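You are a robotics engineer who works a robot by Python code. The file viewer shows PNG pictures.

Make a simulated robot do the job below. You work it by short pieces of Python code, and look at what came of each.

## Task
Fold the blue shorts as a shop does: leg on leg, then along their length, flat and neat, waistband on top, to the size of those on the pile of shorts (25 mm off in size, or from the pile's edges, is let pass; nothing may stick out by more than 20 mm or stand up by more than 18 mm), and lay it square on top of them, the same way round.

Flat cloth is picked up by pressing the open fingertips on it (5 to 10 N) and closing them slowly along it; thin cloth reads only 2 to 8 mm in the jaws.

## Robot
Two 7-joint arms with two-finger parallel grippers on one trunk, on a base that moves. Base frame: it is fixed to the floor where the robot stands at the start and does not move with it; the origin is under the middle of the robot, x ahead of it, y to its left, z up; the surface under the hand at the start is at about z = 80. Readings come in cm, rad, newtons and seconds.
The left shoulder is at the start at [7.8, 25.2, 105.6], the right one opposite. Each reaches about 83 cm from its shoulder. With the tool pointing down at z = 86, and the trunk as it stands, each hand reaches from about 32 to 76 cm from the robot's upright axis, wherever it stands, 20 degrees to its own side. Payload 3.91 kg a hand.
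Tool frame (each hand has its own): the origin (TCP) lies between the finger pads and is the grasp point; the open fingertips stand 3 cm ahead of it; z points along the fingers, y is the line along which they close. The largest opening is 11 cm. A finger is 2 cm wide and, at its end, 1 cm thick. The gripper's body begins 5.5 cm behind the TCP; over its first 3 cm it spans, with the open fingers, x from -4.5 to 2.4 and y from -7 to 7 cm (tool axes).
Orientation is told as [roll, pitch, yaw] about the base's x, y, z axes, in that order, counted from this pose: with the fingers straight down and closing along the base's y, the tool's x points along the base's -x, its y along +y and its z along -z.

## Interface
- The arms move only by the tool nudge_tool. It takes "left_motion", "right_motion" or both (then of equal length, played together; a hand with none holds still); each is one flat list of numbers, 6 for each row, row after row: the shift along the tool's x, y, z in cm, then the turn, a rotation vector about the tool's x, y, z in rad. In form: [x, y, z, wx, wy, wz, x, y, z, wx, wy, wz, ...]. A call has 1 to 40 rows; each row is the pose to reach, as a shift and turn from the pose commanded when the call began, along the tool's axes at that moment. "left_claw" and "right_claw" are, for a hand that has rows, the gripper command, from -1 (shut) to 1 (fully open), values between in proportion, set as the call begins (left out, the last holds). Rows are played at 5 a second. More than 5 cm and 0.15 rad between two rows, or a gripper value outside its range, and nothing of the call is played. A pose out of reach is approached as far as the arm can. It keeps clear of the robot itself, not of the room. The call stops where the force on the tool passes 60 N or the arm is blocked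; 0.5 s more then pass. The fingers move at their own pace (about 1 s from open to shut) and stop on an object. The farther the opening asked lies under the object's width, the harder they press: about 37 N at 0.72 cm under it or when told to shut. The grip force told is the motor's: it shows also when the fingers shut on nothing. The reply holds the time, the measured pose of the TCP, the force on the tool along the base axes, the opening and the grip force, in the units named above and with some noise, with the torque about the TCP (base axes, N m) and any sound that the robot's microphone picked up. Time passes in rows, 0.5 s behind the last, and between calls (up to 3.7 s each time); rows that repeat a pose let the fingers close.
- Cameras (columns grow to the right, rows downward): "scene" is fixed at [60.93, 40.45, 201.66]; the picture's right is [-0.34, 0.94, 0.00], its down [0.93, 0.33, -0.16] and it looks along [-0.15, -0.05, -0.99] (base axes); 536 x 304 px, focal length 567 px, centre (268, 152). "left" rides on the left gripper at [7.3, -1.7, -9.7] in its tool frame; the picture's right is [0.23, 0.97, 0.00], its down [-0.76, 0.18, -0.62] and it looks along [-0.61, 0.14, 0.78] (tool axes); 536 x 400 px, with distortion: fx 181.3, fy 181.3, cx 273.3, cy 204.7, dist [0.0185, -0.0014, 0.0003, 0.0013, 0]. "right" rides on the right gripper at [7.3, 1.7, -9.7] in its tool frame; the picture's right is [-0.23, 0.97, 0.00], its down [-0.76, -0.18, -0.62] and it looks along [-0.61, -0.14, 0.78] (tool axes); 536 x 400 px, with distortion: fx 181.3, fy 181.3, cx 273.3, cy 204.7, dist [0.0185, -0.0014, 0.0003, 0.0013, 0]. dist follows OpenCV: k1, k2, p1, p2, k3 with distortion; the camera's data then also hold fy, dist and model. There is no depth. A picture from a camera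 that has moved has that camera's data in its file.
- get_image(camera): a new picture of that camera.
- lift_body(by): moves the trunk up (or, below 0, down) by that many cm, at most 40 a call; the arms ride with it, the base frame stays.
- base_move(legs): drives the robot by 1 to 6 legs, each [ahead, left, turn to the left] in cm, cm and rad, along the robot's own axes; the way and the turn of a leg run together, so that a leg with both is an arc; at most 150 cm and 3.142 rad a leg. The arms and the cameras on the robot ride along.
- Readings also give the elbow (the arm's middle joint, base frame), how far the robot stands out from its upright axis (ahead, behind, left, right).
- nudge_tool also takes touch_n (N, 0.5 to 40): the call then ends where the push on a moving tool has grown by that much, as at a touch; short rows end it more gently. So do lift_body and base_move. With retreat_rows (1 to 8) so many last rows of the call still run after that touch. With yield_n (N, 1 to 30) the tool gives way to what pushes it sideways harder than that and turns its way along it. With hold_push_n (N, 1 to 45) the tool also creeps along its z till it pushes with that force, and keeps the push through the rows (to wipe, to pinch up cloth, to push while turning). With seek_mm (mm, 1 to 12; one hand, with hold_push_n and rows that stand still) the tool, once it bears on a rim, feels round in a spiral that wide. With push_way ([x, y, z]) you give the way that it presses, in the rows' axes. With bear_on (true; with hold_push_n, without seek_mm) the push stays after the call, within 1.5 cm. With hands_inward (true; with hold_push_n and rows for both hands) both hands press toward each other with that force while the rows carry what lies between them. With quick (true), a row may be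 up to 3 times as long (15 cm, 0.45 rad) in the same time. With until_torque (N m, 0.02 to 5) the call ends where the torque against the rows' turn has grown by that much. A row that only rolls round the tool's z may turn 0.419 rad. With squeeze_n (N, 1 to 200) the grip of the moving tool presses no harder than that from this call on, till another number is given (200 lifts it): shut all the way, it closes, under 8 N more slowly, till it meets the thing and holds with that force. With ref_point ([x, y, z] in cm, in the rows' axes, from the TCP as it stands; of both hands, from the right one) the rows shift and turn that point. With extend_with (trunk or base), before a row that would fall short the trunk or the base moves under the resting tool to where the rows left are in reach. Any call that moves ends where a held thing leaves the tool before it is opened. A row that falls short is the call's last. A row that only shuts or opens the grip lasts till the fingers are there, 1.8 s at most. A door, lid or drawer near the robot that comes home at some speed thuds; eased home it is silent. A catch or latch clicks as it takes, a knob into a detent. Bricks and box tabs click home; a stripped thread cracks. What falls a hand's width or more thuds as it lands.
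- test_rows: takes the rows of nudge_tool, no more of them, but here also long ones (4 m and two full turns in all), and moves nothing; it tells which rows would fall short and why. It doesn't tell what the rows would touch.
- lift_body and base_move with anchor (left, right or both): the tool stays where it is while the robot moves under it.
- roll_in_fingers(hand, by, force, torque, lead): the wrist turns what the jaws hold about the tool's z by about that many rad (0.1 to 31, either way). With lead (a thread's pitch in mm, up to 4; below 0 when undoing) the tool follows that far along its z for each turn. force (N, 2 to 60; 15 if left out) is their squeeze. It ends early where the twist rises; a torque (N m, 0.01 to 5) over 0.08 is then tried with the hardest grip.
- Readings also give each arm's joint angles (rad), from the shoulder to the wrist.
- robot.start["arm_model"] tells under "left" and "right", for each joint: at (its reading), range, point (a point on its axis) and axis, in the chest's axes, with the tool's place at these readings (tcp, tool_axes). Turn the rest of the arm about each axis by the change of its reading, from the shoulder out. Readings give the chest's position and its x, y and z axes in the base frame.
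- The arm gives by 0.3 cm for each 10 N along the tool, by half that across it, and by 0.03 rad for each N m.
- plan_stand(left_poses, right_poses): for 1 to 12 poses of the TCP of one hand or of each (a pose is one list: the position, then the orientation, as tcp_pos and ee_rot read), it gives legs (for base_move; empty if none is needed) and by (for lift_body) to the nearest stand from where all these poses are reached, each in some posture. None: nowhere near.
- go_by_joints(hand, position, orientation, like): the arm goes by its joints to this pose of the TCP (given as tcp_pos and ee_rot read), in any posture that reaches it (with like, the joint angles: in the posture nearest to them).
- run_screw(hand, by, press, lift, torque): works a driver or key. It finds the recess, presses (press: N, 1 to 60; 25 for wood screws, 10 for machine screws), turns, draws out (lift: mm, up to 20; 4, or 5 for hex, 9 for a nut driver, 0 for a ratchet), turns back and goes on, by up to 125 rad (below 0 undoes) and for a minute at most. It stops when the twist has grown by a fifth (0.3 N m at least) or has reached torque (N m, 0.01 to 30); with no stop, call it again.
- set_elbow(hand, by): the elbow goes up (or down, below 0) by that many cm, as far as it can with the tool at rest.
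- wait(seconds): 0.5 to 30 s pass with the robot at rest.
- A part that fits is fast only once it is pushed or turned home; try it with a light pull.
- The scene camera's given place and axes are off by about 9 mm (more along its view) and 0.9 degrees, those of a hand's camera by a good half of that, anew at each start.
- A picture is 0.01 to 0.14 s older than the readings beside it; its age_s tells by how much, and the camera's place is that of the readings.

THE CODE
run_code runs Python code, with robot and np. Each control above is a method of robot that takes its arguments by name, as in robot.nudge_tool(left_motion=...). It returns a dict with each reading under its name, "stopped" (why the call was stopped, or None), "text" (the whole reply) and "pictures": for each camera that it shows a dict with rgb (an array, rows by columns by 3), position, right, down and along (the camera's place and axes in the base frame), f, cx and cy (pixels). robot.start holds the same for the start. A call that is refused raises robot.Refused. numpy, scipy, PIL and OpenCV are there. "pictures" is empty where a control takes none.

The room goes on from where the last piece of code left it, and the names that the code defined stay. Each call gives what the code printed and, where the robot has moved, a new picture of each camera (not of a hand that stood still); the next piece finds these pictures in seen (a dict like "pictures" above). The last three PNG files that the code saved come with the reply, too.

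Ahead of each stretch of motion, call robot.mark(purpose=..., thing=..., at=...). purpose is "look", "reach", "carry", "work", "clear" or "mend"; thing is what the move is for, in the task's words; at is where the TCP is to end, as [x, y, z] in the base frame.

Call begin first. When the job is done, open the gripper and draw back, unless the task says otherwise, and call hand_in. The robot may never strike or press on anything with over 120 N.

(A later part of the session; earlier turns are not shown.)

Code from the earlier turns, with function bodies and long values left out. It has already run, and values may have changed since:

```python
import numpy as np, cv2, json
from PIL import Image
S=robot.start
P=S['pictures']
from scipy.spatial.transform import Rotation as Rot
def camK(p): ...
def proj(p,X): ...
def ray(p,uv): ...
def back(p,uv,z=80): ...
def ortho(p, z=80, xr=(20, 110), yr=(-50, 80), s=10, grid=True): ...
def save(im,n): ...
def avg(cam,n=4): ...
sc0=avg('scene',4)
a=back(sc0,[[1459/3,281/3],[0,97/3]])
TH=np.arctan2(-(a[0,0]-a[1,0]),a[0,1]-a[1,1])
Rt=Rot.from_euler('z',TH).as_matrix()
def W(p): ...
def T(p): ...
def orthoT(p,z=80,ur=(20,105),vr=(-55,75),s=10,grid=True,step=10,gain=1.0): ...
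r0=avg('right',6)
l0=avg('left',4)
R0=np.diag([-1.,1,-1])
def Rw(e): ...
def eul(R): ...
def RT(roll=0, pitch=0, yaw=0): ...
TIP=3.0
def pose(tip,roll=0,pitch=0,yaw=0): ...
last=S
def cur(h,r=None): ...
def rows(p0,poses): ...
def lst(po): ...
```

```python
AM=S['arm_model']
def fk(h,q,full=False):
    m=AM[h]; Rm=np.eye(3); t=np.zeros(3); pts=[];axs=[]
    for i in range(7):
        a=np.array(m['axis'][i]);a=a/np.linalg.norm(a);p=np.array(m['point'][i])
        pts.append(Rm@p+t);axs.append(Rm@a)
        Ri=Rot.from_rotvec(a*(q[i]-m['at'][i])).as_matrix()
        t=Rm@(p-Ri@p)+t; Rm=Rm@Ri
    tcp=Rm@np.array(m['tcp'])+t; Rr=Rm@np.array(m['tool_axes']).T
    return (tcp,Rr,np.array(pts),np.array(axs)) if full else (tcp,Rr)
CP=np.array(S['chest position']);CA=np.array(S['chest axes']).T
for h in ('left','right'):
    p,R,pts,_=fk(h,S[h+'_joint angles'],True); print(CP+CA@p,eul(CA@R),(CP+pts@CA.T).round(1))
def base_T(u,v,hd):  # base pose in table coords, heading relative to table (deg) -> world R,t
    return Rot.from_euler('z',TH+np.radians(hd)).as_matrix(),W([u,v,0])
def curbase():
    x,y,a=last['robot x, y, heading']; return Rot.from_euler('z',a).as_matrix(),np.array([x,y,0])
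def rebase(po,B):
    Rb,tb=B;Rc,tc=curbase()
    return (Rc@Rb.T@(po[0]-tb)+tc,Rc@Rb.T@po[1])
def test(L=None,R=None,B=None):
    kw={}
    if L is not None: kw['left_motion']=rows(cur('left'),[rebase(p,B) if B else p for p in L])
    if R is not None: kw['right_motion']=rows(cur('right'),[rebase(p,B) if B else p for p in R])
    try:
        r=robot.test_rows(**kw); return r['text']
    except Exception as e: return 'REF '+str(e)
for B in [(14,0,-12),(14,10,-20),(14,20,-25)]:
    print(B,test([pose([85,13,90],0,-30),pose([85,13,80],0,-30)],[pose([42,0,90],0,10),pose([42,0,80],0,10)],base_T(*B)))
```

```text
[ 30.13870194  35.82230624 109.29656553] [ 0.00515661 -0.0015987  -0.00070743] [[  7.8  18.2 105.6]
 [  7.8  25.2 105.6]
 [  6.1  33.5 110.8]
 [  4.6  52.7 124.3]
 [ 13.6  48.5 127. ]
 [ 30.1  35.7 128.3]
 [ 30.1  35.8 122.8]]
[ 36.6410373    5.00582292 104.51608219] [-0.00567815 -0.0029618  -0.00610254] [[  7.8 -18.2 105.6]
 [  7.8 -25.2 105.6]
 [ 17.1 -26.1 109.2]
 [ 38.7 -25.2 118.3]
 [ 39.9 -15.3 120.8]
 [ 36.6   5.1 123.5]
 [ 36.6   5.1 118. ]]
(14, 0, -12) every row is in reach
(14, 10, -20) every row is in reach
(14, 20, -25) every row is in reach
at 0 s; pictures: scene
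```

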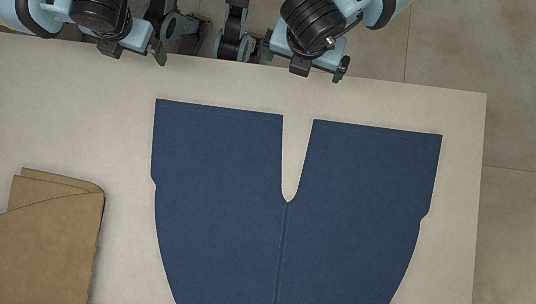

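```python
v0=29.4
def foldp(th,r,u,pitch,rollend=-35,k=0.9,yaw=0):
    t=np.radians(th)
    return pose([u,v0-r*np.cos(t),80+k*r*np.sin(t)+th/180],rollend*th/180,pitch,yaw)
ths=list(range(0,181,15))
for B in [(14,10,-12),(14,20,-20),(14,30,-20),(14,30,0),(14,45,-10),(14,50,0),(14,55,-20),(12,60,-10)]:
    L=[foldp(t,17,85.5,-35) for t in ths];R=[foldp(t,29.5,42.5,15) for t in ths]
    print('Lfar',B,test(L,R,base_T(*B)))
```

```text
Lfar (14, 10, -12) left hand would fall short: row 1, 2 (row 1: joint 2 at its end (1 is at the shoulder); short by 3.0 cm and 0.035 rad; another posture of the arm reaches the last pose; with extend_with the robot looks for a place from which the rows are in reach)
right hand would fall short: row 4, 5, 6, 7, 8, 9, 10, 11, 12, 13 (row 4: the arm would meet the robot's body; short by 6.9 cm and 0.035 rad; no clear posture reaches the last pose from here; it does with the base 0.0 cm ahead and 60.0 to the left and the trunk moved by 15.0; with extend_with the robot looks for a place from which the rows are in reach)
Lfar (14, 20, -20) left hand would fall short: row 1, 2, 3 (row 1: joint 2 at its end (1 is at the shoulder); short by 5.2 cm and 0.07 rad; another posture of the arm reaches the last pose; with extend_with the robot looks for a place from which the rows are in reach)
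right hand would fall short: row 5, 6, 7, 8, 9, 10, 11, 12, 13 (row 5: the arm would meet the robot's body; short by 4.7 cm and 0.017 rad; no clear posture reaches the last pose from here; with extend_with the robot looks for a place from which the rows are in reach)
Lfar (14, 30, -20) left hand would fall short: row 1, 2, 3, 4, 5 (row 1: joint 2 at its end (1 is at the shoulder); short by 16.9 cm and 0.209 rad; another posture of the arm reaches the last pose; with extend_with the robot looks for a place from which the rows are in reach)
right hand would fall short: row 5, 6, 7, 8, 9, 10, 11, 12, 13 (row 5: the arm would meet the robot's body; short by 2.4 cm and 0.017 rad; no clear posture reaches the last pose from here; it does with the base 0.0 cm ahead and 45.0 to the left and the trunk moved by 15.0; with extend_with the robot looks for a place from which the rows are in reach)
Lfar (14, 30, 0) left hand would fall short: row 1, 2, 3, 4, 5, 6, 7, 8, 9, 10 (row 1: joint 2 at its end (1 is at the shoulder); short by 38.2 cm and 0.314 rad; another posture of the arm reaches the last pose; with extend_with the robot looks for a place from which the rows are in reach)
right hand would fall short: row 6, 7, 8, 9, 10, 11, 12, 13 (row 6: the arm would meet the robot's body; short by 4.0 cm and 0.017 rad; no clear posture reaches the last pose from here; it does with the base 0.0 cm ahead and 30.0 to the left; with extend_with the robot looks for a place from which the rows are in reach)
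Lfar (14, 45, -10) left hand would fall short: row 1, 2, 3, 4, 5, 6, 7, 8, 9, 10, 11 (row 1: joint 2 at its end (1 is at the shoulder); short by 43.2 cm and 0.349 rad; another posture of the arm reaches the last pose; with extend_with the robot looks for a place from which the rows are in reach)
right hand would fall short: row 7, 8, 9, 10, 11, 12, 13 (row 7: the arm would meet the robot's body; short by 3.7 cm and 0.017 rad; no clear posture reaches the last pose from here; it does with the base 0.0 cm ahead and 20.0 to the left; with extend_with the robot looks for a place from which the rows are in reach)
Lfar (14, 50, 0) left hand would fall short: row 1, 2, 3, 4, 5, 6, 7, 8, 9, 10, 11, 12, 13 (row 1: joint 2 at its end (1 is at the shoulder); short by 57.2 cm and 0.384 rad; another posture of the arm reaches the last pose; with extend_with the robot looks for a place from which the rows are in reach)
right hand would fall short: row 8, 9, 10, 11, 12, 13 (row 8: joint 2 at its end (1 is at the shoulder); short by 4.5 cm and 0.017 rad; no clear posture reaches the last pose from here; it does with the base 7.1 cm ahead and 7.1 to the left; it does with the tool turned by [0.175, 0.122, -0.14] rad about the base axes; with extend_with the robot looks for a place from which the rows are in reach)
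Lfar (14, 55, -20) left hand would fall short: row 1, 2, 3, 4, 5, 6, 7, 8, 9, 10 (row 1: joint 2 at its end (1 is at the shoulder); short by 43.4 cm and 0.384 rad; another posture of the arm reaches the last pose; with extend_with the robot looks for a place from which the rows are in reach)
right hand would fall short: row 8, 9, 10, 11, 12, 13 (row 8: the arm would meet the robot's body; short by 7.1 cm and 0.035 rad; no clear posture reaches the last pose from here; it does with the base 0.0 cm ahead and 10.0 to the left and the trunk moved by 15.0; with extend_with the robot looks for a place from which the rows are in reach)
Lfar (12, 60, -10) left hand would fall short: row 1, 2, 3, 4, 5, 6, 7, 8, 9, 10, 11, 12, 13 (row 1: joint 2 at its end (1 is at the shoulder); short by 58.5 cm and 0.401 rad; another posture of the arm reaches the last pose; with extend_with the robot looks for a place from which the rows are in reach)
right hand would fall short: row 1, 4, 5, 6, 7, 9, 10, 11, 12, 13 (row 1: joint 7 at its end (1 is at the shoulder); short by 1.3 cm and 0.017 rad; the last pose is in reach with the trunk moved by 5.0 cm; with extend_with the robot looks for a place from which the rows are in reach)
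at 0 s; pictures: scene
```

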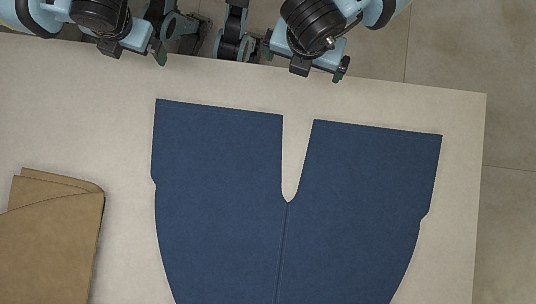

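```python
import re, time
def fails(txt,h):
    m=re.search(h+r' hand would fall short: row ([\d, ]+)\(row \d+: ([^;]*);',txt)
    if not m: return [],''
    return [int(x) for x in m.group(1).replace(',',' ').split()],m.group(2)
def show(txt,n,skip=0):
    o=''
    for h in ('left','right'):
        f,w=fails(txt,h); o+=h[0]+':'+''.join('x' if i+1 in f else '.' for i in range(skip,n))+' '+w[:28].ljust(28)+' '
    if txt.startswith('REF'): o=txt
    return o
t0=time.time()
for hd in (20,35,50):
  for vb in (-15,0,15,25):
    B=(15,vb,hd)
    R=[foldp(t,17,85,-35) for t in ths];L=[foldp(t,29.5,42.5,15) for t in ths]
    print(B,show(test(L,R,base_T(*B)),13),round(time.time()-t0,1))
for u in (84,88,92,96,100):
    r=robot.plan_stand(left_poses=[lst(pose([u,45,80]))],right_poses=[lst(pose([u,5,80]))]); print(u,r['text'].replace('\n',' '))
```

```text
(15, -15, 20) l:xxx.......xxx joint 2 at its end (1 is at  r:xxxxxxxxxxxxx the arm would meet the robot  0.9
(15, 0, 20) l:xxxxxx....... the arm would meet the robot r:.....xxxxxxxx the arm would meet the robot  1.8
(15, 15, 20) l:xxxxxxx...... the arm would meet the robot r:........xxxxx the arm would meet the robot  2.6
(15, 25, 20) l:xxxxxxxx..... the arm would meet the robot r:..........xxx the arm would meet the robot  3.4
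(15, -15, 35) l:xxxxxx..xxxxx joint 2 at its end (1 is at  r:....xxxxxxxxx the arm is stretched          4.4
(15, 0, 35) l:xxxxxxxx..... the arm would meet the robot r:.......xxxxxx the arm would meet the robot  5.3
(15, 15, 35) l:xxxxxxxxx.... the arm would meet the robot r:..........xxx the arm is stretched          6.1
(15, 25, 35) l:xxxxxxxxxxx.. the arm would meet the robot r:.............                               6.5
(15, -15, 50) l:xxxxxxxxxxxxx the arm would meet the robot r:......xxxxxxx the arm is stretched          7.5
(15, 0, 50) l:xxxxxxxxxxxxx the arm would meet the robot r:........xxxxx the arm is stretched          8.5
(15, 15, 50) l:xxxxxxxxxxxxx joint 4 at its end (1 is at  r:.............                               8.9
(15, 25, 50) l:xxxxxxxxxxxxx joint 4 at its end (1 is at  r:xxxxxxxx..... the arm would meet the robot  10.1
84 legs: [[22.5, 30.0, 0.0], [0.0, 0.0, 0.262]] by: 10.0
88 legs: [[22.5, 37.5, 0.0], [0.0, 0.0, 0.262]] by: 10.0
92 legs: [[22.5, 37.5, 0.0], [0.0, 0.0, 0.262]] by: 10.0
96 legs: None by: None
100 legs: None by: None
at 0 s; pictures: scene
```

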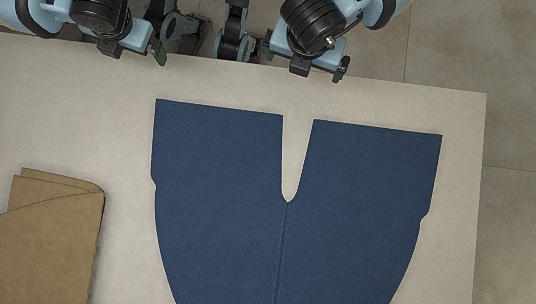

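```python
def layp(s,u,ra,rb,pitch,yaw=0):
    return pose([u,-38+29*s,110-26*s],ra+(rb-ra)*s,pitch,yaw)
ss=np.linspace(0,1,7)
t0=time.time()
for B in [(20,0,-15),(20,0,-30),(20,-10,-15),(20,-10,-30),(20,10,-30),(20,10,-45),(20,0,-45),(25,0,-30),(25,10,-45),(25,5,-35)]:
  for (ra,rb,pf,pn) in [(-50,-35,-15,0),(-60,-15,-20,0)]:
    L=[layp(s,87.5,ra,rb,pf) for s in ss[::-1]];R=[layp(s,64.5,-30,-20,pn) for s in ss[::-1]]
    print(B,(ra,rb,pf,pn),show(test(L,R,base_T(*B)),7),round(time.time()-t0,1))
```

```text
(20, 0, -15) (-50, -35, -15, 0) l:.xxxxxx joint 2 at its end (1 is at  r:.......                               0.3
(20, 0, -15) (-60, -15, -20, 0) l:xxxxxxx joint 2 at its end (1 is at  r:.......                               0.5
(20, 0, -30) (-50, -35, -15, 0) l:....xxx joint 2 at its end (1 is at  r:xx..... the arm would meet the robot  1.0
(20, 0, -30) (-60, -15, -20, 0) l:....xxx joint 2 at its end (1 is at  r:xx..... the arm would meet the robot  1.5
(20, -10, -15) (-50, -35, -15, 0) l:...xxxx joint 2 at its end (1 is at  r:xx..... the arm would meet the robot  2.0
(20, -10, -15) (-60, -15, -20, 0) l:..xxxxx joint 2 at its end (1 is at  r:xx..... the arm would meet the robot  2.4
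(20, -10, -30) (-50, -35, -15, 0) l:......x joint 2 at its end (1 is at  r:xxxxxx. the arm would meet the robot  2.9
(20, -10, -30) (-60, -15, -20, 0) l:.......                              r:xxxxxx. the arm would meet the robot  3.1
(20, 10, -30) (-50, -35, -15, 0) l:..xxxxx joint 2 at its end (1 is at  r:.......                               3.4
(20, 10, -30) (-60, -15, -20, 0) l:xxxxxxx joint 2 at its end (1 is at  r:.......                               3.6
(20, 10, -45) (-50, -35, -15, 0) l:.....xx joint 2 at its end (1 is at  r:xxxxxxx the arm would meet the robot  4.2
(20, 10, -45) (-60, -15, -20, 0) l:......x joint 2 at its end (1 is at  r:xxxxxxx the arm would meet the robot  4.7
(20, 0, -45) (-50, -35, -15, 0) l:.......                              r:xxxxxxx the arm would meet the robot  5.0
(20, 0, -45) (-60, -15, -20, 0) l:.......                              r:xxxxxxx the arm would meet the robot  5.2
(25, 0, -30) (-50, -35, -15, 0) l:.....xx joint 2 at its end (1 is at  r:xx..... the arm would meet the robot  5.6
(25, 0, -30) (-60, -15, -20, 0) l:.....xx joint 2 at its end (1 is at  r:xx..... the arm would meet the robot  6.1
(25, 10, -45) (-50, -35, -15, 0) l:.....xx joint 2 at its end (1 is at  r:xx..... the arm would meet the robot  6.6
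(25, 10, -45) (-60, -15, -20, 0) l:......x joint 2 at its end (1 is at  r:xx..... the arm would meet the robot  7.1
(25, 5, -35) (-50, -35, -15, 0) l:.....xx joint 2 at its end (1 is at  r:x...... the arm would meet the robot  7.5
(25, 5, -35) (-60, -15, -20, 0) l:....xxx joint 2 at its end (1 is at  r:x...... the arm would meet the robot  8.0
at 0 s; pictures: scene
```

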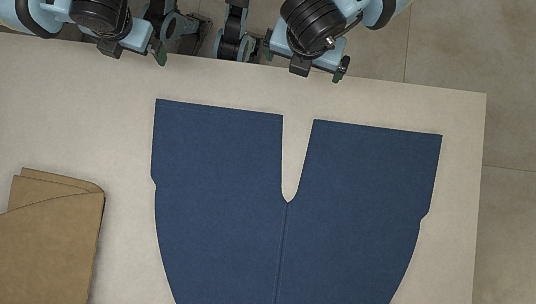

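```python
t0=time.time()
def layp(s,u,ra,rb,pitch,yaw=0):
    return pose([u,-38+29*s,110-26*s],ra+(rb-ra)*s,pitch,yaw)
for B in [(20,0,-30),(20,-5,-25),(24,0,-30),(24,5,-35),(24,-5,-20),(20,5,-38),(16,0,-35),(16,-5,-30)]:
  for (ra,rb,pf,rna,rnb,pn) in [(-70,-20,-20,-30,0,0),(-70,-10,-30,-30,0,15)]:
    L=[layp(s,86.5,ra,rb,pf) for s in ss[::-1]];R=[layp(s,65.5,rna,rnb,pn) for s in ss[::-1]]
    print(B,(ra,rb,pf,rna,rnb,pn),show(test(L,R,base_T(*B)),7),round(time.time()-t0,1))
def foldB(th,r,u,pitch,rolls,k=0.9,yaw=0):
    t=np.radians(th)
    return pose([u,v0+r*np.cos(t),80+k*r*np.sin(t)+th/180],np.interp(th,[0,45,135,180],rolls),pitch,yaw)
for B in [(20,85,-45),(25,88,-55),(18,78,-35),(20,70,-40),(20,60,-40),(20,50,-35),(18,40,-30),(18,30,-25)]:
    L=[foldB(t,17,85,-35,[0,-25,0,20]) for t in ths];R=[foldB(t,29.5,42.5,15,[0,0,20,35]) for t in ths]
    print(B,show(test(L,R,base_T(*B)),13),round(time.time()-t0,1))
```

```text
(20, 0, -30) (-70, -20, -20, -30, 0, 0) l:.....xx joint 2 at its end (1 is at  r:.......                               0.2
(20, 0, -30) (-70, -10, -30, -30, 0, 15) l:.....xx joint 2 at its end (1 is at  r:xxx.... the arm would meet the robot  0.8
(20, -5, -25) (-70, -20, -20, -30, 0, 0) l:.....xx joint 2 at its end (1 is at  r:.......                               1.0
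(20, -5, -25) (-70, -10, -30, -30, 0, 15) l:.....xx joint 2 at its end (1 is at  r:xx..... the arm would meet the robot  1.5
(24, 0, -30) (-70, -20, -20, -30, 0, 0) l:.....xx joint 2 at its end (1 is at  r:.......                               1.8
(24, 0, -30) (-70, -10, -30, -30, 0, 15) l:xx...xx the arm would meet the other r:xx..... the arm would meet the other  2.3
(24, 5, -35) (-70, -20, -20, -30, 0, 0) l:.....xx joint 2 at its end (1 is at  r:.......                               2.6
(24, 5, -35) (-70, -10, -30, -30, 0, 15) l:xx..xxx the arm would meet the other r:xx..... the arm would meet the other  3.1
(24, -5, -20) (-70, -20, -20, -30, 0, 0) l:....xxx joint 2 at its end (1 is at  r:.......                               3.3
(24, -5, -20) (-70, -10, -30, -30, 0, 15) l:.x.xxxx the arm would meet the other r:xx..... the arm would meet the other  3.8
(20, 5, -38) (-70, -20, -20, -30, 0, 0) l:......x joint 2 at its end (1 is at  r:x...... the arm would meet the robot  4.3
(20, 5, -38) (-70, -10, -30, -30, 0, 15) l:.....xx joint 2 at its end (1 is at  r:xxxxxxx the arm would meet the robot  4.9
(16, 0, -35) (-70, -20, -20, -30, 0, 0) l:......x joint 2 at its end (1 is at  r:xxxxxxx the arm would meet the robot  5.5
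(16, 0, -35) (-70, -10, -30, -30, 0, 15) l:......x joint 2 at its end (1 is at  r:xxxxxxx the arm would meet the robot  6.1
(16, -5, -30) (-70, -20, -20, -30, 0, 0) l:......x joint 2 at its end (1 is at  r:xxxxxx. the arm would meet the robot  6.7
(16, -5, -30) (-70, -10, -30, -30, 0, 15) l:......x joint 2 at its end (1 is at  r:xxxxxxx the arm would meet the robot  7.3
(20, 85, -45) l:xxxxxxxxxxxxx joint 2 at its end (1 is at  r:......xxxxxxx joint 6, 7 at its end (1 is   8.2
(25, 88, -55) l:xxxxxxxxxxxxx joint 2 at its end (1 is at  r:.....xxxxxxxx joint 6, 7 at its end (1 is   9.0
(18, 78, -35) l:xxxxxxxxxxxxx joint 2 at its end (1 is at  r:.......xxxxxx joint 6, 7 at its end (1 is   9.9
(20, 70, -40) l:x...xxxxxxxxx joint 1, 2 at its end (1 is  r:..xxx...xxxxx the arm would meet the robot  10.6
(20, 60, -40) l:......xxxxxxx joint 2 at its end (1 is at  r:xxxxxxxxxxxxx the arm would meet the robot  11.7
(20, 50, -35) l:.......xxxxxx joint 2 at its end (1 is at  r:xxxxxxxxxxxxx the arm would meet the robot  12.7
(18, 40, -30) l:........xxxxx joint 2 at its end (1 is at  r:xxxxxxxxxxxx. the arm would meet the robot  13.6
(18, 30, -25) l:.........xxxx joint 2 at its end (1 is at  r:xxxxxxxxxxx.. the arm would meet the robot  14.3
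at 0 s; pictures: scene
```

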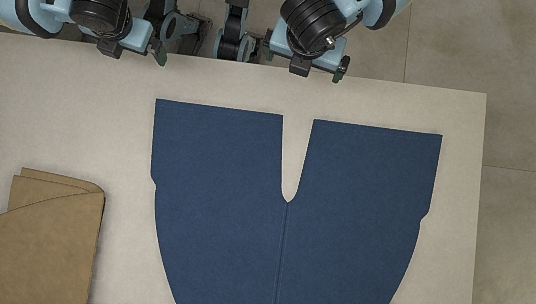

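```python
M=np.diag([1.,-1,1])
def mirror(po):
    Rc,tc=curbase()
    p=Rc.T@(po[0]-tc);R=Rc.T@po[1]
    return (Rc@(M@p)+tc,Rc@(M@R@M))
def rel(po,B):
    Rb,tb=B; return (Rb.T@(po[0]-tb),Rb.T@po[1])
def unrel(po,B):
    Rb,tb=B; return (Rb@po[0]+tb,Rb@po[1])
def tone(h,poses,B,via=True):
    ps=[rebase(p,B) for p in poses] if B is not None else poses
    if h=='left': ps=[mirror(p) for p in ps]
    v=[unrel((np.array([50,-15,98.]),R0),curbase())]
    # park the left arm out of the way
    lv=[unrel((np.array([30,55,110.]),R0),curbase())]*(len(ps)+1)
    txt=robot.test_rows(right_motion=rows(cur('right'),v+ps),left_motion=rows(cur('left'),lv))['text']
    f,w=fails(txt,'right')
    return h[0]+':'+''.join('x' if i+2 in f else '.' for i in range(len(ps)))+' '+w[:34].ljust(34)
t0=time.time()
for B in [(20,0,-30),(20,5,-30),(20,0,-20),(20,10,-30),(20,5,-20),(16,5,-25),(16,10,-30),(20,10,-20)]:
    L=[layp(s,86.5,-45,-35,-15) for s in ss[::-1]];R=[layp(s,65.5,-20,-30,0) for s in ss[::-1]]
    print(B,tone('left',L,base_T(*B)),tone('right',R,base_T(*B)),round(time.time()-t0,1))
print('B Lfar')
for B in [(18,82,-44),(18,75,-35),(15,70,-30),(15,60,-25),(15,45,-20),(12,35,-20),(12,25,-15)]:
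    L=[foldB(t,17,85,-35,[0,-15,10,30]) for t in ths];R=[foldB(t,29.5,42.5,15,[0,10,25,35]) for t in ths]
    print(B,tone('left',L,base_T(*B)),tone('right',R[::-1],base_T(*B)),round(time.time()-t0,1))
```

```text
(20, 0, -30) l:.......                                    r:xxx.... the arm would meet the robot's bod 0.3
(20, 5, -30) l:......x the arm is stretched               r:xx..... the arm would meet the robot's bod 0.6
(20, 0, -20) l:......x the arm would meet the robot's bod r:x...... the arm would meet the robot's bod 1.0
(20, 10, -30) l:......x the arm is stretched               r:.......                                    1.4
(20, 5, -20) l:.....xx the arm would meet the robot's bod r:.......                                    1.7
(16, 5, -25) l:.....xx the arm would meet the robot's bod r:xx..... the arm would meet the robot's bod 2.2
(16, 10, -30) l:.....xx the arm is stretched               r:x.....x the arm would meet the robot's bod 2.6
(20, 10, -20) l:....xxx the arm would meet the robot's bod r:.......                                    2.9
B Lfar
(18, 82, -44) l:.....xxxxxxxx the arm is stretched               r:xxxxxxxx..... joint 7 at its end (1 is at the sh 3.5
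(18, 75, -35) l:.....xxxxxxxx the arm is stretched               r:xxxxxxx...... joint 6, 7 at its end (1 is at the 4.1
(15, 70, -30) l:.....xxxxxxxx the arm is stretched               r:xxxxxx....... joint 6, 7 at its end (1 is at the 4.6
(15, 60, -25) l:......xxxxxxx the arm would meet the robot's bod r:xxxx....xxxxx joint 6, 7 at its end (1 is at the 5.2
(15, 45, -20) l:.........xxxx the arm would meet the robot's bod r:.......xxxxxx the arm would meet the robot's bod 5.9
(12, 35, -20) l:..........xxx the arm would meet the robot's bod r:.....xxxxxxxx the arm would meet the robot's bod 6.5
(12, 25, -15) l:............x the arm would meet the robot's bod r:.....xxxxxxxx the arm would meet the robot's bod 7.2
at 0 s; pictures: scene
```

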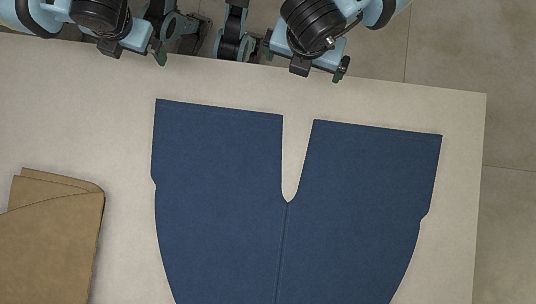

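```python
im=sc0['rgb'][0:80,120:290]
save(cv2.resize(np.clip(im*1.6,0,255).astype(np.uint8),None,fx=9,fy=9,interpolation=cv2.INTER_CUBIC),'a.png')
im=r0['rgb'][0:60,130:330]
save(cv2.resize(np.clip(im*2.2,0,255).astype(np.uint8),None,fx=7,fy=7,interpolation=cv2.INTER_CUBIC),'b.png')
def ps(L,R):
    r=robot.plan_stand(left_poses=[lst(p) for p in L],right_poses=[lst(p) for p in R])
    if r.get('legs') is None: return None
    x,y,a=last['robot x, y, heading']
    for l in r['legs']:
        x+=l[0]*np.cos(a)-l[1]*np.sin(a);y+=l[0]*np.sin(a)+l[1]*np.cos(a);a+=l[2]
    t=T([x,y,0]); return (round(t[0],1),round(t[1],1),round(np.degrees(a-TH)),r['by'])
print(ps([pose([85,46.4,80],0,-35)],[pose([42.5,59,80],0,15)]))
for v in (-20,0,30,50,65,80):
  for u in (78,84,90):
    print(u,v,ps([pose([u,v+20,81])],[pose([u,v-20,81])]))
```

```text
(np.float64(22.4), np.float64(33.6), 18, 10.0)
78 -20 (np.float64(29.3), np.float64(-6.2), -12, 10.0)
84 -20 (np.float64(27.7), np.float64(-13.5), 3, 10.0)
90 -20 (np.float64(29.3), np.float64(-6.2), 3, 10.0)
78 0 (np.float64(21.9), np.float64(-4.6), 3, 0.0)
84 0 (np.float64(29.3), np.float64(-6.2), 3, 10.0)
90 0 (np.float64(29.3), np.float64(-6.2), 3, 10.0)
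78 30 (np.float64(20.9), np.float64(26.3), 3, 0.0)
84 30 (np.float64(29.8), np.float64(32.1), 3, 10.0)
90 30 (np.float64(29.8), np.float64(32.1), 3, 10.0)
78 50 (np.float64(22.4), np.float64(33.6), 3, 0.0)
84 50 (np.float64(29.8), np.float64(32.1), 3, 10.0)
90 50 (np.float64(51.2), np.float64(96.5), -27, 0.0)
78 65 (np.float64(36.6), np.float64(99.6), -12, 0.0)
84 65 (np.float64(51.2), np.float64(96.5), -12, 10.0)
90 65 (np.float64(51.2), np.float64(96.5), -12, 10.0)
78 80 (np.float64(29.2), np.float64(101.2), -12, 0.0)
84 80 (np.float64(36.6), np.float64(99.6), -12, 0.0)
90 80 (np.float64(36.6), np.float64(99.6), -12, -10.0)
at 0 s; pictures: scene, a.png, b.png
```

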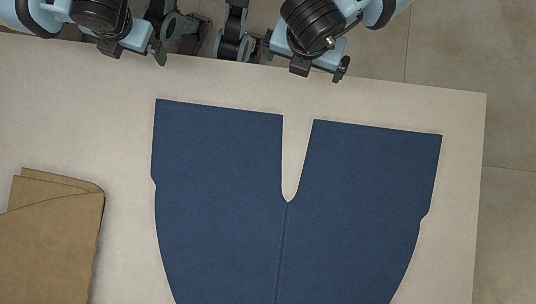

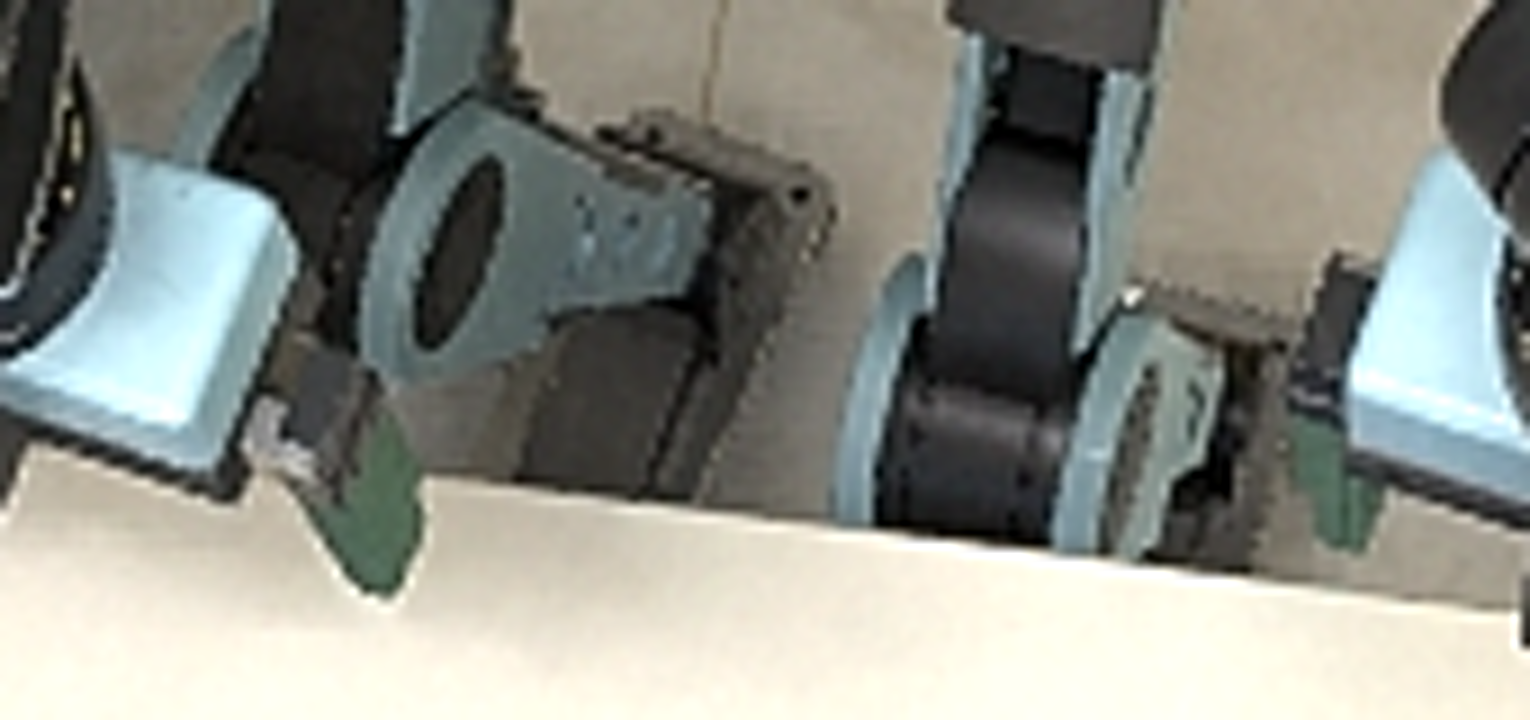

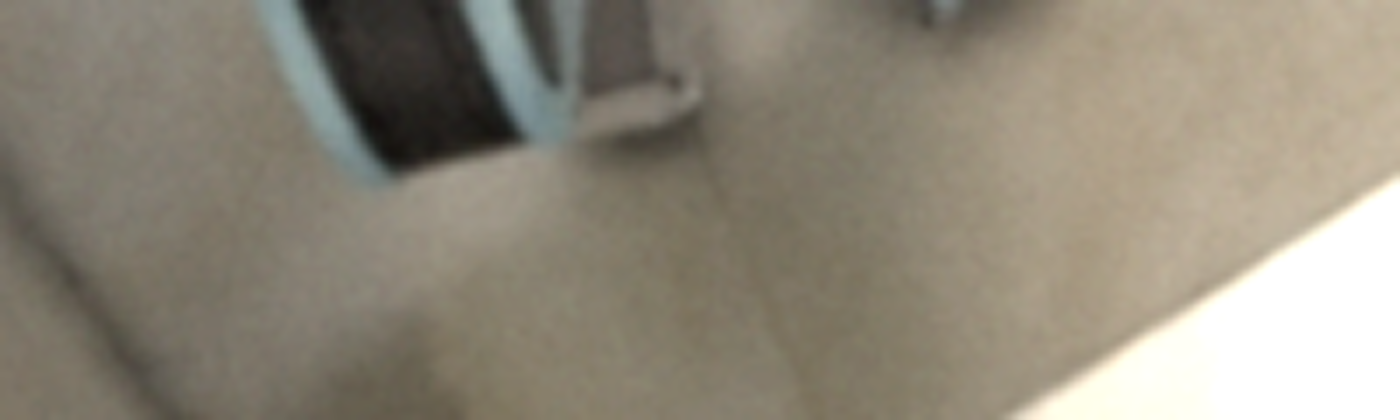

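```python
from scipy.spatial.transform import Slerp
def interp(p0,p1,s):
    Rr=Rot.from_matrix(p0[1].T@p1[1]).as_rotvec()
    return (p0[0]+(p1[0]-p0[0])*s,p0[1]@Rot.from_rotvec(Rr*s).as_matrix())
def plan1(B1,a=18,b=11,pn=20,pf=-35,rn=-25,rf=20,rne=10,rfe=35,un=42.5,uf=85,r1=27.8,r2=15.2):
    psi=2*np.arctan((a-b)/(uf-un))
    h1=np.sqrt(r1**2-a**2)-0.5;h2=np.sqrt(r2**2-b**2)-0.5
    n0=pose([un,v0+r1+2,80],0,pn);f0=pose([uf,v0+r2+2,80],0,pf)
    n1=pose([un,v0+a,80+h1],rn,pn,-np.degrees(psi)/2);f1=pose([uf,v0+b,80+h2],rf,pf,-np.degrees(psi)/2)
    # rigid ride
    Rz=Rot.from_euler('z',psi).as_matrix()
    t=W([un,v0-a,0])-Rz@W([un,v0+a,0])
    Ba=base_T(*B1);Bb=(Rz@Ba[0],Rz@Ba[1]+t)
    n3=pose([un,v0-r1-0.5,81],rne,pn);f3=pose([uf,v0-r2-0.5,81],rfe,pf)
    N=[rel(n0,Ba),rel(n1,Ba),rel(n3,Bb)];F=[rel(f0,Ba),rel(f1,Ba),rel(f3,Bb)]
    ex=lambda Q:[interp(Q[0],Q[1],s) for s in (0,.33,.66,1)]+[interp(Q[1],Q[2],s) for s in (.25,.5,.75,1)]
    B2=(*T(Bb[1])[:2].round(1),round(B1[2]+np.degrees(psi),1))
    return ex(N),ex(F),B2
I=(np.eye(3),np.zeros(3))
t0=time.time()
for B1 in [(10,30,15),(13,30,15),(16,30,15),(13,25,20),(16,25,20),(13,25,12),(16,25,12),(16,30,22),(13,20,15)]:
    N,F,B2=plan1(B1)
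    print(B1,[float(x) for x in B2],tone('left',N,I),tone('right',F,I),round(time.time()-t0,1))
```

```text
(10, 30, 15) [17.3, -15.5, 33.7] l:........                                    r:........                                    0.2
(13, 30, 15) [20.1, -14.5, 33.7] l:........                                    r:........                                    0.3
(16, 30, 15) [23.0, -13.6, 33.7] l:........                                    r:........                                    0.5
(13, 25, 20) [21.7, -19.3, 38.7] l:........                                    r:........                                    0.7
(16, 25, 20) [24.6, -18.3, 38.7] l:........                                    r:........                                    0.8
(13, 25, 12) [21.7, -19.3, 30.7] l:........                                    r:xx...... the arm would meet the robot's bod 1.1
(16, 25, 12) [24.6, -18.3, 30.7] l:........                                    r:x....... the arm would meet the robot's bod 1.3
(16, 30, 22) [23.0, -13.6, 40.7] l:........                                    r:........                                    1.4
(13, 20, 15) [23.3, -24.0, 33.7] l:........                                    r:xx...... the arm would meet the robot's bod 1.7
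at 0 s; pictures: scene
```

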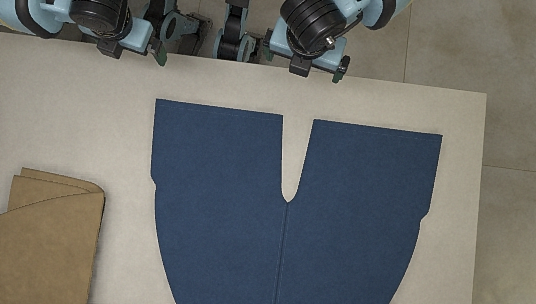

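```python
from scipy.optimize import least_squares
def rod(a,t):
    K=np.array([[0,-a[2],a[1]],[a[2],0,-a[0]],[-a[1],a[0],0]]);return np.eye(3)+np.sin(t)*K+(1-np.cos(t))*K@K
MOD={h:(np.array([np.array(a)/np.linalg.norm(a) for a in AM[h]['axis']]),np.array(AM[h]['point']),np.array(AM[h]['at']),np.array(AM[h]['range'])) for h in AM}
def fkr(h,q):  # in robot frame
    A,Pt,at,_=MOD[h];Rm=CA.copy();t=CP.copy();pts=[]
    for i in range(7):
        pts.append(Rm@Pt[i]+t);Ri=rod(A[i],q[i]-at[i]);t=Rm@(Pt[i]-Ri@Pt[i])+t;Rm=Rm@Ri
    return Rm@np.array(AM[h]['tcp'])+t,Rm@np.array(AM[h]['tool_axes']).T,np.array(pts)
def swivel(h,pts):
    s,e,w=pts[1],pts[3],pts[5];n=(w-s)/np.linalg.norm(w-s)
    up=np.array([0,0,1.])-n[2]*n;up/=np.linalg.norm(up)
    out=np.cross(up,n)*(1 if h=='left' else -1)
    return np.arctan2((e-s)@up,(e-s)@out)   # 0: elbow out, +: up
def ik(h,po,q0,sw=0.0):
    def f(q):
        p,R,pts=fkr(h,q)
        d=swivel(h,pts)-sw
        return np.r_[p-po[0],20*Rot.from_matrix(R@po[1].T).as_rotvec(),5*np.arctan2(np.sin(d),np.cos(d))]
    r=least_squares(f,q0,max_nfev=60); return r.x,np.abs(r.fun).max()
for h in AM: print(h,np.degrees(swivel(h,fkr(h,S[h+'_joint angles'])[2])))
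N,F,B2=plan1((13,35,15))
rng=np.random.default_rng(0);sol=[]
for i in range(30):
    lo,hi=MOD['left'][3].T
    q,e=ik('left',N[0],rng.uniform(lo,hi),0.0);q=(q+np.pi)%(2*np.pi)-np.pi
    if e<0.05 and q[3]>0 and not any(np.allclose(q,s,atol=0.05) for s in sol): sol.append(q)
for s in sol: print(s.round(2),np.all(s>lo)&np.all(s<hi))
```

```text
left 16.421194052888524
right 8.508702073887823
[ 2.05  0.68 -1.63  2.13 -1.37  1.64 -1.95] True
[-1.1   2.46  1.52  2.13  1.77 -1.64  1.19] True
[-1.1   2.46  1.52  2.13 -1.37  1.64 -1.95] True
[ 2.05  0.68 -1.63  2.13  1.77 -1.64  1.19] True
at 0 s; pictures: none, as the robot has not moved
```

```python
def track(h,seq,q0,sw=0.1,names=None):
    q=np.array(q0,float);lo,hi=MOD[h][3].T;prev=None
    for k,po in enumerate(seq):
        worst=0
        if prev is not None:
            for s in (0.25,.5,.75): q,e=ik(h,interp(prev,po,s),q,sw)
        q,e=ik(h,po,q,sw);prev=po
        print(' ',names[k] if names else k,q.round(2),'err %.1f'%e,'LIM' if (q<lo+.05).any() or (q>hi-.05).any() else '',fkr(h,q)[2][3].round(0))
    return q
Bp=base_T(12,12,-5);Bl=base_T(21,7,-28)
nm=['pinch','ride','end','ridge','lifted','laytop','layend']
for qs in (sol[0],sol[3]):
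    print('left')
    track('left',[N[0],N[3],N[-1],rel(pose([60,26,80],0,0,90),Bp),rel(pose([60,26,110],0,0,90),Bp),rel(layp(0,86.5,-45,-35,-15),Bl),rel(layp(1,86.5,-45,-35,-15),Bl)],qs,names=nm)
for y0 in (90,-90):
    print('right',y0)
    track('right',[F[0],F[3],F[-1],rel(pose([60,4,80],0,0,y0),Bp),rel(pose([60,4,110],0,0,y0),Bp),rel(layp(0,65.5,-20,-30,0,y0-90),Bl),rel(layp(1,65.5,-20,-30,0,y0-90),Bl)],S['right_joint angles'],names=nm)
```

```text
left
  pinch [ 2.15  0.67 -1.75  2.13 -1.33  1.56 -1.97] err 0.0  [ 36.  44. 105.]
  ride [ 2.48  0.58 -1.51  2.03 -0.72  1.39 -2.19] err 0.0  [ 36.  41. 116.]
  end [ 2.15 -0.14 -1.71  1.86 -1.28  1.66 -1.7 ] err 0.0  [ 40.  17. 106.]
  ridge [ 2.18  0.76 -1.73  2.   -1.6   1.44 -0.24] err 0.0  [ 34.  46. 106.]
  lifted [ 2.74  0.65 -1.57  1.67 -1.04  1.87 -0.38] err 0.0  [ 31.  43. 122.]
  laytop [ 2.46 -0.28 -1.72  0.19 -1.08  0.98 -2.09] err 1.2  [ 38.  13. 115.]
  layend [ 2.15  0.79 -1.71  1.69 -1.79  0.81 -1.57] err 0.0  [ 33.  47. 106.]
left
  pinch [ 2.15  0.67 -1.75  2.13  1.81 -1.56  1.17] err 0.0  [ 36.  44. 105.]
  ride [ 2.48  0.58 -1.51  2.03  2.42 -1.39  0.95] err 0.0  [ 36.  41. 116.]
  end [ 2.15 -0.14 -1.71  1.86  1.86 -1.66  1.44] err 0.0  [ 40.  17. 106.]
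  ridge [ 2.18  0.76 -1.73  2.    1.54 -1.44  2.9 ] err 0.0  [ 34.  46. 106.]
  lifted [ 2.74  0.65 -1.57  1.67  2.1  -1.87  2.76] err 0.0  [ 31.  43. 122.]
  laytop [ 2.5  -0.29 -2.09  0.19  2.45 -0.96  1.02] err 1.2  [ 38.  13. 115.]
  layend [ 2.15  0.79 -1.71  1.69  1.35 -0.81  1.57] err 0.0  [ 33.  47. 106.]
right 90
  pinch [ 2.08  0.16 -1.71  1.14 -2.17  1.25 -1.75] err 0.0  [ 41. -28. 103.]
  ride [ 2.24  0.55 -1.68  1.54 -2.03  1.06 -1.46] err 0.0  [ 38. -40. 108.]
  end [ 2.05  0.68 -1.74  1.74 -2.51  1.   -0.94] err 0.0  [ 35. -44. 102.]
  ridge [ 2.16  0.33 -1.7   1.73 -1.57  1.44 -3.4 ] err 0.0 LIM [ 40. -33. 106.]
  lifted [ 2.62  0.24 -1.42  1.39 -1.14  1.89 -3.55] err 0.0 LIM [ 37. -30. 121.]
  laytop [ 2.6   0.33 -1.55  1.17 -1.57  2.01 -2.86] err 0.0 LIM [ 37. -33. 120.]
  layend [ 2.16 -0.25 -1.67  1.35 -1.77  1.94 -2.07] err 0.0  [ 39. -14. 106.]
right -90
  pinch [ 2.08  0.16 -1.71  1.14 -2.17  1.25 -1.75] err 0.0  [ 41. -28. 103.]
  ride [ 2.24  0.55 -1.68  1.54 -2.03  1.06 -1.46] err 0.0  [ 38. -40. 108.]
  end [ 2.05  0.68 -1.74  1.74 -2.51  1.   -0.94] err 0.0  [ 35. -44. 102.]
  ridge [ 2.16  0.33 -1.7   1.73 -1.57  1.44 -0.26] err 0.0  [ 40. -33. 106.]
  lifted [ 2.62  0.24 -1.42  1.39 -1.14  1.89 -0.4 ] err 0.0  [ 37. -30. 121.]
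  laytop [ 2.6   0.33 -1.55  1.17 -1.57  2.01  0.28] err 0.0 LIM [ 37. -33. 120.]
  layend [ 2.16 -0.25 -1.67  1.35 -1.77  1.94  1.07] err 0.0  [ 39. -14. 106.]
at 0 s; pictures: none, as the robot has not moved
```

```python
for B1 in [(13,35,15),(13,38,18),(12,34,12)]:
  for rne in (10,25):
    N,F,B2=plan1(B1,rne=rne)
    print(B1,rne,[float(x) for x in B2],tone('left',N,I),tone('right',F,I))
N,F,B2=plan1((13,35,15));Bp=base_T(*B2);Bl=base_T(22,7,-28)
for sw in (0,0.4,0.7):
    print('right',sw)
    track('right',[F[0],F[3],F[-1],rel(pose([60,4,80],0,0,90),Bp),rel(pose([60,4,108],0,0,90),Bp),rel(layp(0,65.5,-20,-30,0),Bl),rel(layp(1,65.5,-20,-30,0),Bl)],S['right_joint angles'],sw=sw,names=nm)
print(tone('right',[F[0],F[3],F[-1],rel(pose([60,4,80],0,0,90),Bp),rel(pose([60,4,108],0,0,90),Bp),rel(layp(0,65.5,-20,-30,0),Bl),rel(layp(1,65.5,-20,-30,0),Bl)],I))
print(tone('left',[N[0],N[3],N[-1],rel(pose([60,26,80],0,0,90),Bp),rel(pose([60,26,108],0,0,90),Bp),rel(layp(0,86.5,-45,-35,-15),Bl),rel(layp(1,86.5,-45,-35,-15),Bl)],I))
```

```text
(13, 35, 15) 10 [18.5, -9.8, 33.7] l:........                                    r:........                                   
(13, 35, 15) 25 [18.5, -9.8, 33.7] l:.......x the arm would meet the robot's bod r:........                                   
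(13, 38, 18) 10 [17.6, -7.0, 36.7] l:........                                    r:........                                   
(13, 38, 18) 25 [17.6, -7.0, 36.7] l:.......x the arm would meet the robot's bod r:........                                   
(12, 34, 12) 10 [17.9, -11.1, 30.7] l:........                                    r:........                                   
(12, 34, 12) 25 [17.9, -11.1, 30.7] l:........                                    r:........                                   
right 0
  pinch [ 2.02  0.17 -1.62  1.14 -2.25  1.29 -1.78] err 0.0  [ 41. -28. 102.]
  ride [ 2.16  0.55 -1.56  1.54 -2.08  1.12 -1.5 ] err 0.0  [ 38. -40. 106.]
  end [ 1.95  0.69 -1.61  1.74 -2.53  1.04 -1.02] err 0.0  [ 35. -44. 100.]
  ridge [ 2.07  0.61 -1.61  2.1  -1.66  1.53 -2.63] err 0.0  [ 37. -42. 104.]
  lifted [ 2.57  0.53 -1.33  1.81 -1.08  1.9  -2.71] err 0.0  [ 35. -39. 119.]
  laytop [ 2.55  0.36 -1.45  1.23 -1.64  2.07 -2.83] err 0.0 LIM [ 37. -34. 119.]
  layend [ 2.1  -0.23 -1.61  1.4  -1.84  2.01 -2.05] err 0.0 LIM [ 40. -15. 104.]
right 0.4
  pinch [ 2.23  0.12 -1.99  1.14 -1.96  1.1  -1.66] err 0.0  [ 41. -26. 107.]
  ride [ 2.46  0.49 -2.01  1.54 -1.88  0.86 -1.36] err 0.0  [ 37. -39. 114.]
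  end [ 2.31  0.61 -2.1   1.74 -2.47  0.85 -0.7 ] err 0.0  [ 36. -42. 109.]
  ridge [ 2.46  0.53 -2.04  2.1  -1.48  1.17 -2.64] err 0.0  [ 37. -40. 114.]
  lifted [ 2.92  0.53 -1.77  1.81 -0.88  1.63 -2.9 ] err 0.0 LIM [ 30. -40. 126.]
  laytop [ 2.78  0.34 -1.86  1.23 -1.32  1.84 -2.85] err 0.0  [ 34. -34. 124.]
  layend [ 2.35 -0.27 -1.86  1.4  -1.53  1.74 -2.02] err 0.0  [ 39. -14. 111.]
right 0.7
  pinch [ 2.36  0.04 -2.26  1.14 -1.74  0.94 -1.61] err 0.0  [ 41. -24. 111.]
  ride [ 2.65  0.38 -2.32  1.54 -1.72  0.65 -1.29] err 0.0  [ 37. -35. 119.]
  end [ 2.51  0.47 -2.4   1.74 -2.47  0.7  -0.44] err 0.0  [ 37. -38. 114.]
  ridge [ 2.69  0.38 -2.31  2.1  -1.31  0.91 -2.69] err 0.0  [ 36. -36. 120.]
  lifted [ 3.16  0.45 -2.09  1.81 -0.7   1.45 -3.07] err 0.0 LIM [ 25. -37. 131.]
  laytop [ 2.94  0.27 -2.16  1.23 -1.09  1.67 -2.92] err 0.0 LIM [ 32. -32. 128.]
  layend [ 2.53 -0.34 -2.04  1.4  -1.31  1.55 -2.05] err 0.0  [ 37. -12. 116.]
r:......x the arm would meet the robot's bod
l:.....x. the arm would meet the robot's bod
at 0 s; pictures: scene
```

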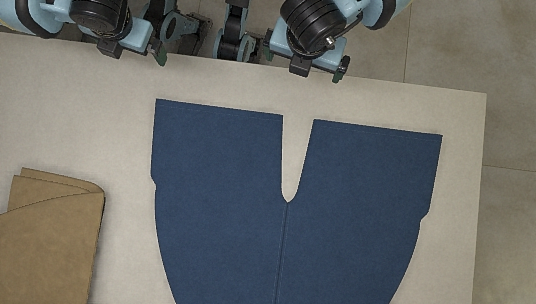

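```python
def leg_to(B):
    Rc,tc=curbase(); d=Rc.T@(B[1]-tc); psi=Rot.from_matrix(Rc.T@B[0]).as_rotvec()[2]
    if abs(psi)<1e-4: return [float(d[0]),float(d[1]),0.]
    V=np.array([[np.sin(psi),-(1-np.cos(psi))],[1-np.cos(psi),np.sin(psi)]])/psi
    v=np.linalg.solve(V,d[:2]); return [float(v[0]),float(v[1]),float(psi)]
def tip(h,r=None):
    p,R=cur(h,r); return T(p+TIP*R[:,2])
def st(r=None):
    r=r or last
    x,y,a=r['robot x, y, heading']
    print('t',r['time'],'stopped',r['stopped'],'base',T([x,y,0])[:2].round(1),round(np.degrees(a-TH),1),'chest',r['chest position'])
    for h in ('left','right'):
        print(' ',h,'tip',tip(h,r).round(2),'z-axis',T(cur(h,r)[1][:,2]).round(2),'F',T(r[h+'_force']).round(1),'gap',r[h+'_finger_gap'],'grip',r[h+'_grip_force'],'elbow',T(r[h+'_elbow']).round(0),'q',r[h+'_joint angles'])
B1=base_T(12.5,35,14)
leg=leg_to(B1);print(leg)
robot.mark(purpose='reach',thing='blue shorts',at=[float(x) for x in pose([85,46.5,80],0,-35)[0]])
last=robot.base_move(legs=[leg]);print(last['text']);st()
```

```text
[13.269729321960511, 34.98790027341656, 0.45509992527989657]
time: 3.9
left_tcp_pos: [16.58, 81.96, 109.29]
left_ee_rot: [0.003, -0.002, 0.45]
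left_force: [-0.1, -0.5, 0.2]
left_moment: [0.06, -0.01, 0.0]
left_finger_gap: 11.0
left_grip_force: 0.0
left_joint angles: [0.892, 2.149, 0.22, 2.234, 2.351, -1.634, 0.656]
left_elbow: [-13.7, 86.0, 124.29]
right_tcp_pos: [35.79, 57.09, 104.58]
right_ee_rot: [-0.003, -0.004, 0.445]
right_force: [-0.3, 0.1, -0.1]
right_moment: [-0.01, -0.05, 0.0]
right_finger_gap: 11.0
right_grip_force: 0.0
right_joint angles: [2.515, 0.089, -1.388, 1.758, -1.162, 1.707, -1.405]
right_elbow: [50.8, 30.71, 118.42]
trunk travel left (down, up): [-31.9, 19.6]
robot x, y, heading: [5.11, 36.33, 0.447]
stands out: [46.0, 31.0, 61.0, 32.0]
chest position: [10.55, 39.22, 106.68]
chest axes: [[0.7583, 0.3668, -0.539], [-0.4356, 0.9002, -0.0002], [0.4851, 0.2349, 0.8423]]
t 3.9 stopped None base [12.7 34.4] 13.4 chest [10.55, 39.22, 106.68]
  left tip [ 33.52  76.62 106.29] z-axis [ 0.  0. -1.] F [-0.2 -0.5  0.2] gap 11.0 grip 0.0 elbow [  5.  87. 124.] q [0.892, 2.149, 0.22, 2.234, 2.351, -1.634, 0.656]
  right tip [ 47.05  48.24 101.58] z-axis [ 0. -0. -1.] F [-0.3  0.2 -0.1] gap 11.0 grip 0.0 elbow [ 56.  19. 118.] q [2.515, 0.089, -1.388, 1.758, -1.162, 1.707, -1.405]
at 4 s; pictures: scene, right, left
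```

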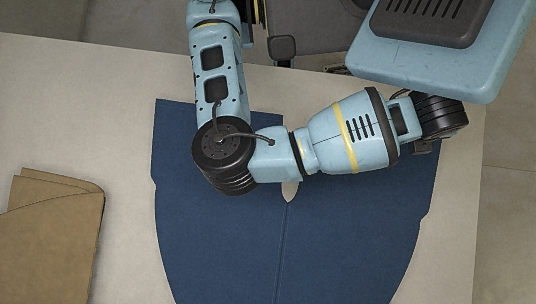

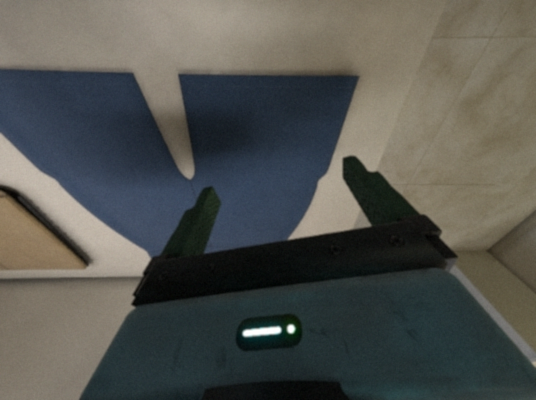

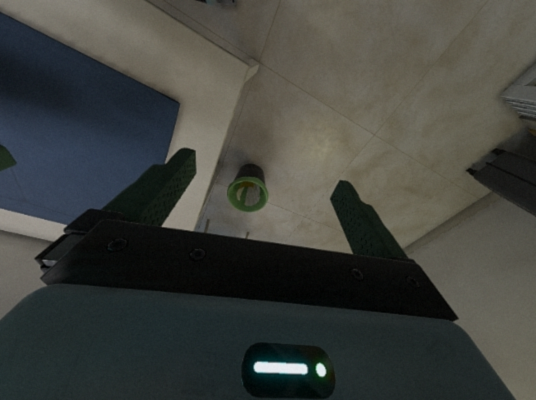

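```python
r1=avg('right',8);l1=avg('left',6);sc1=avg('scene',2)
save(orthoT(r1,s=12,ur=(20,105),vr=(-50,75),gain=1.6),'a.png')
save(orthoT(l1,s=12,ur=(20,105),vr=(-10,100),gain=2),'b.png')
save(cv2.resize(np.clip(r1['rgb'][130:300,0:340]*1.7,0,255).astype(np.uint8),None,fx=4.5,fy=4.5,interpolation=cv2.INTER_CUBIC),'c.png')
```

```text
at 4 s; pictures: a.png, b.png, c.png
```

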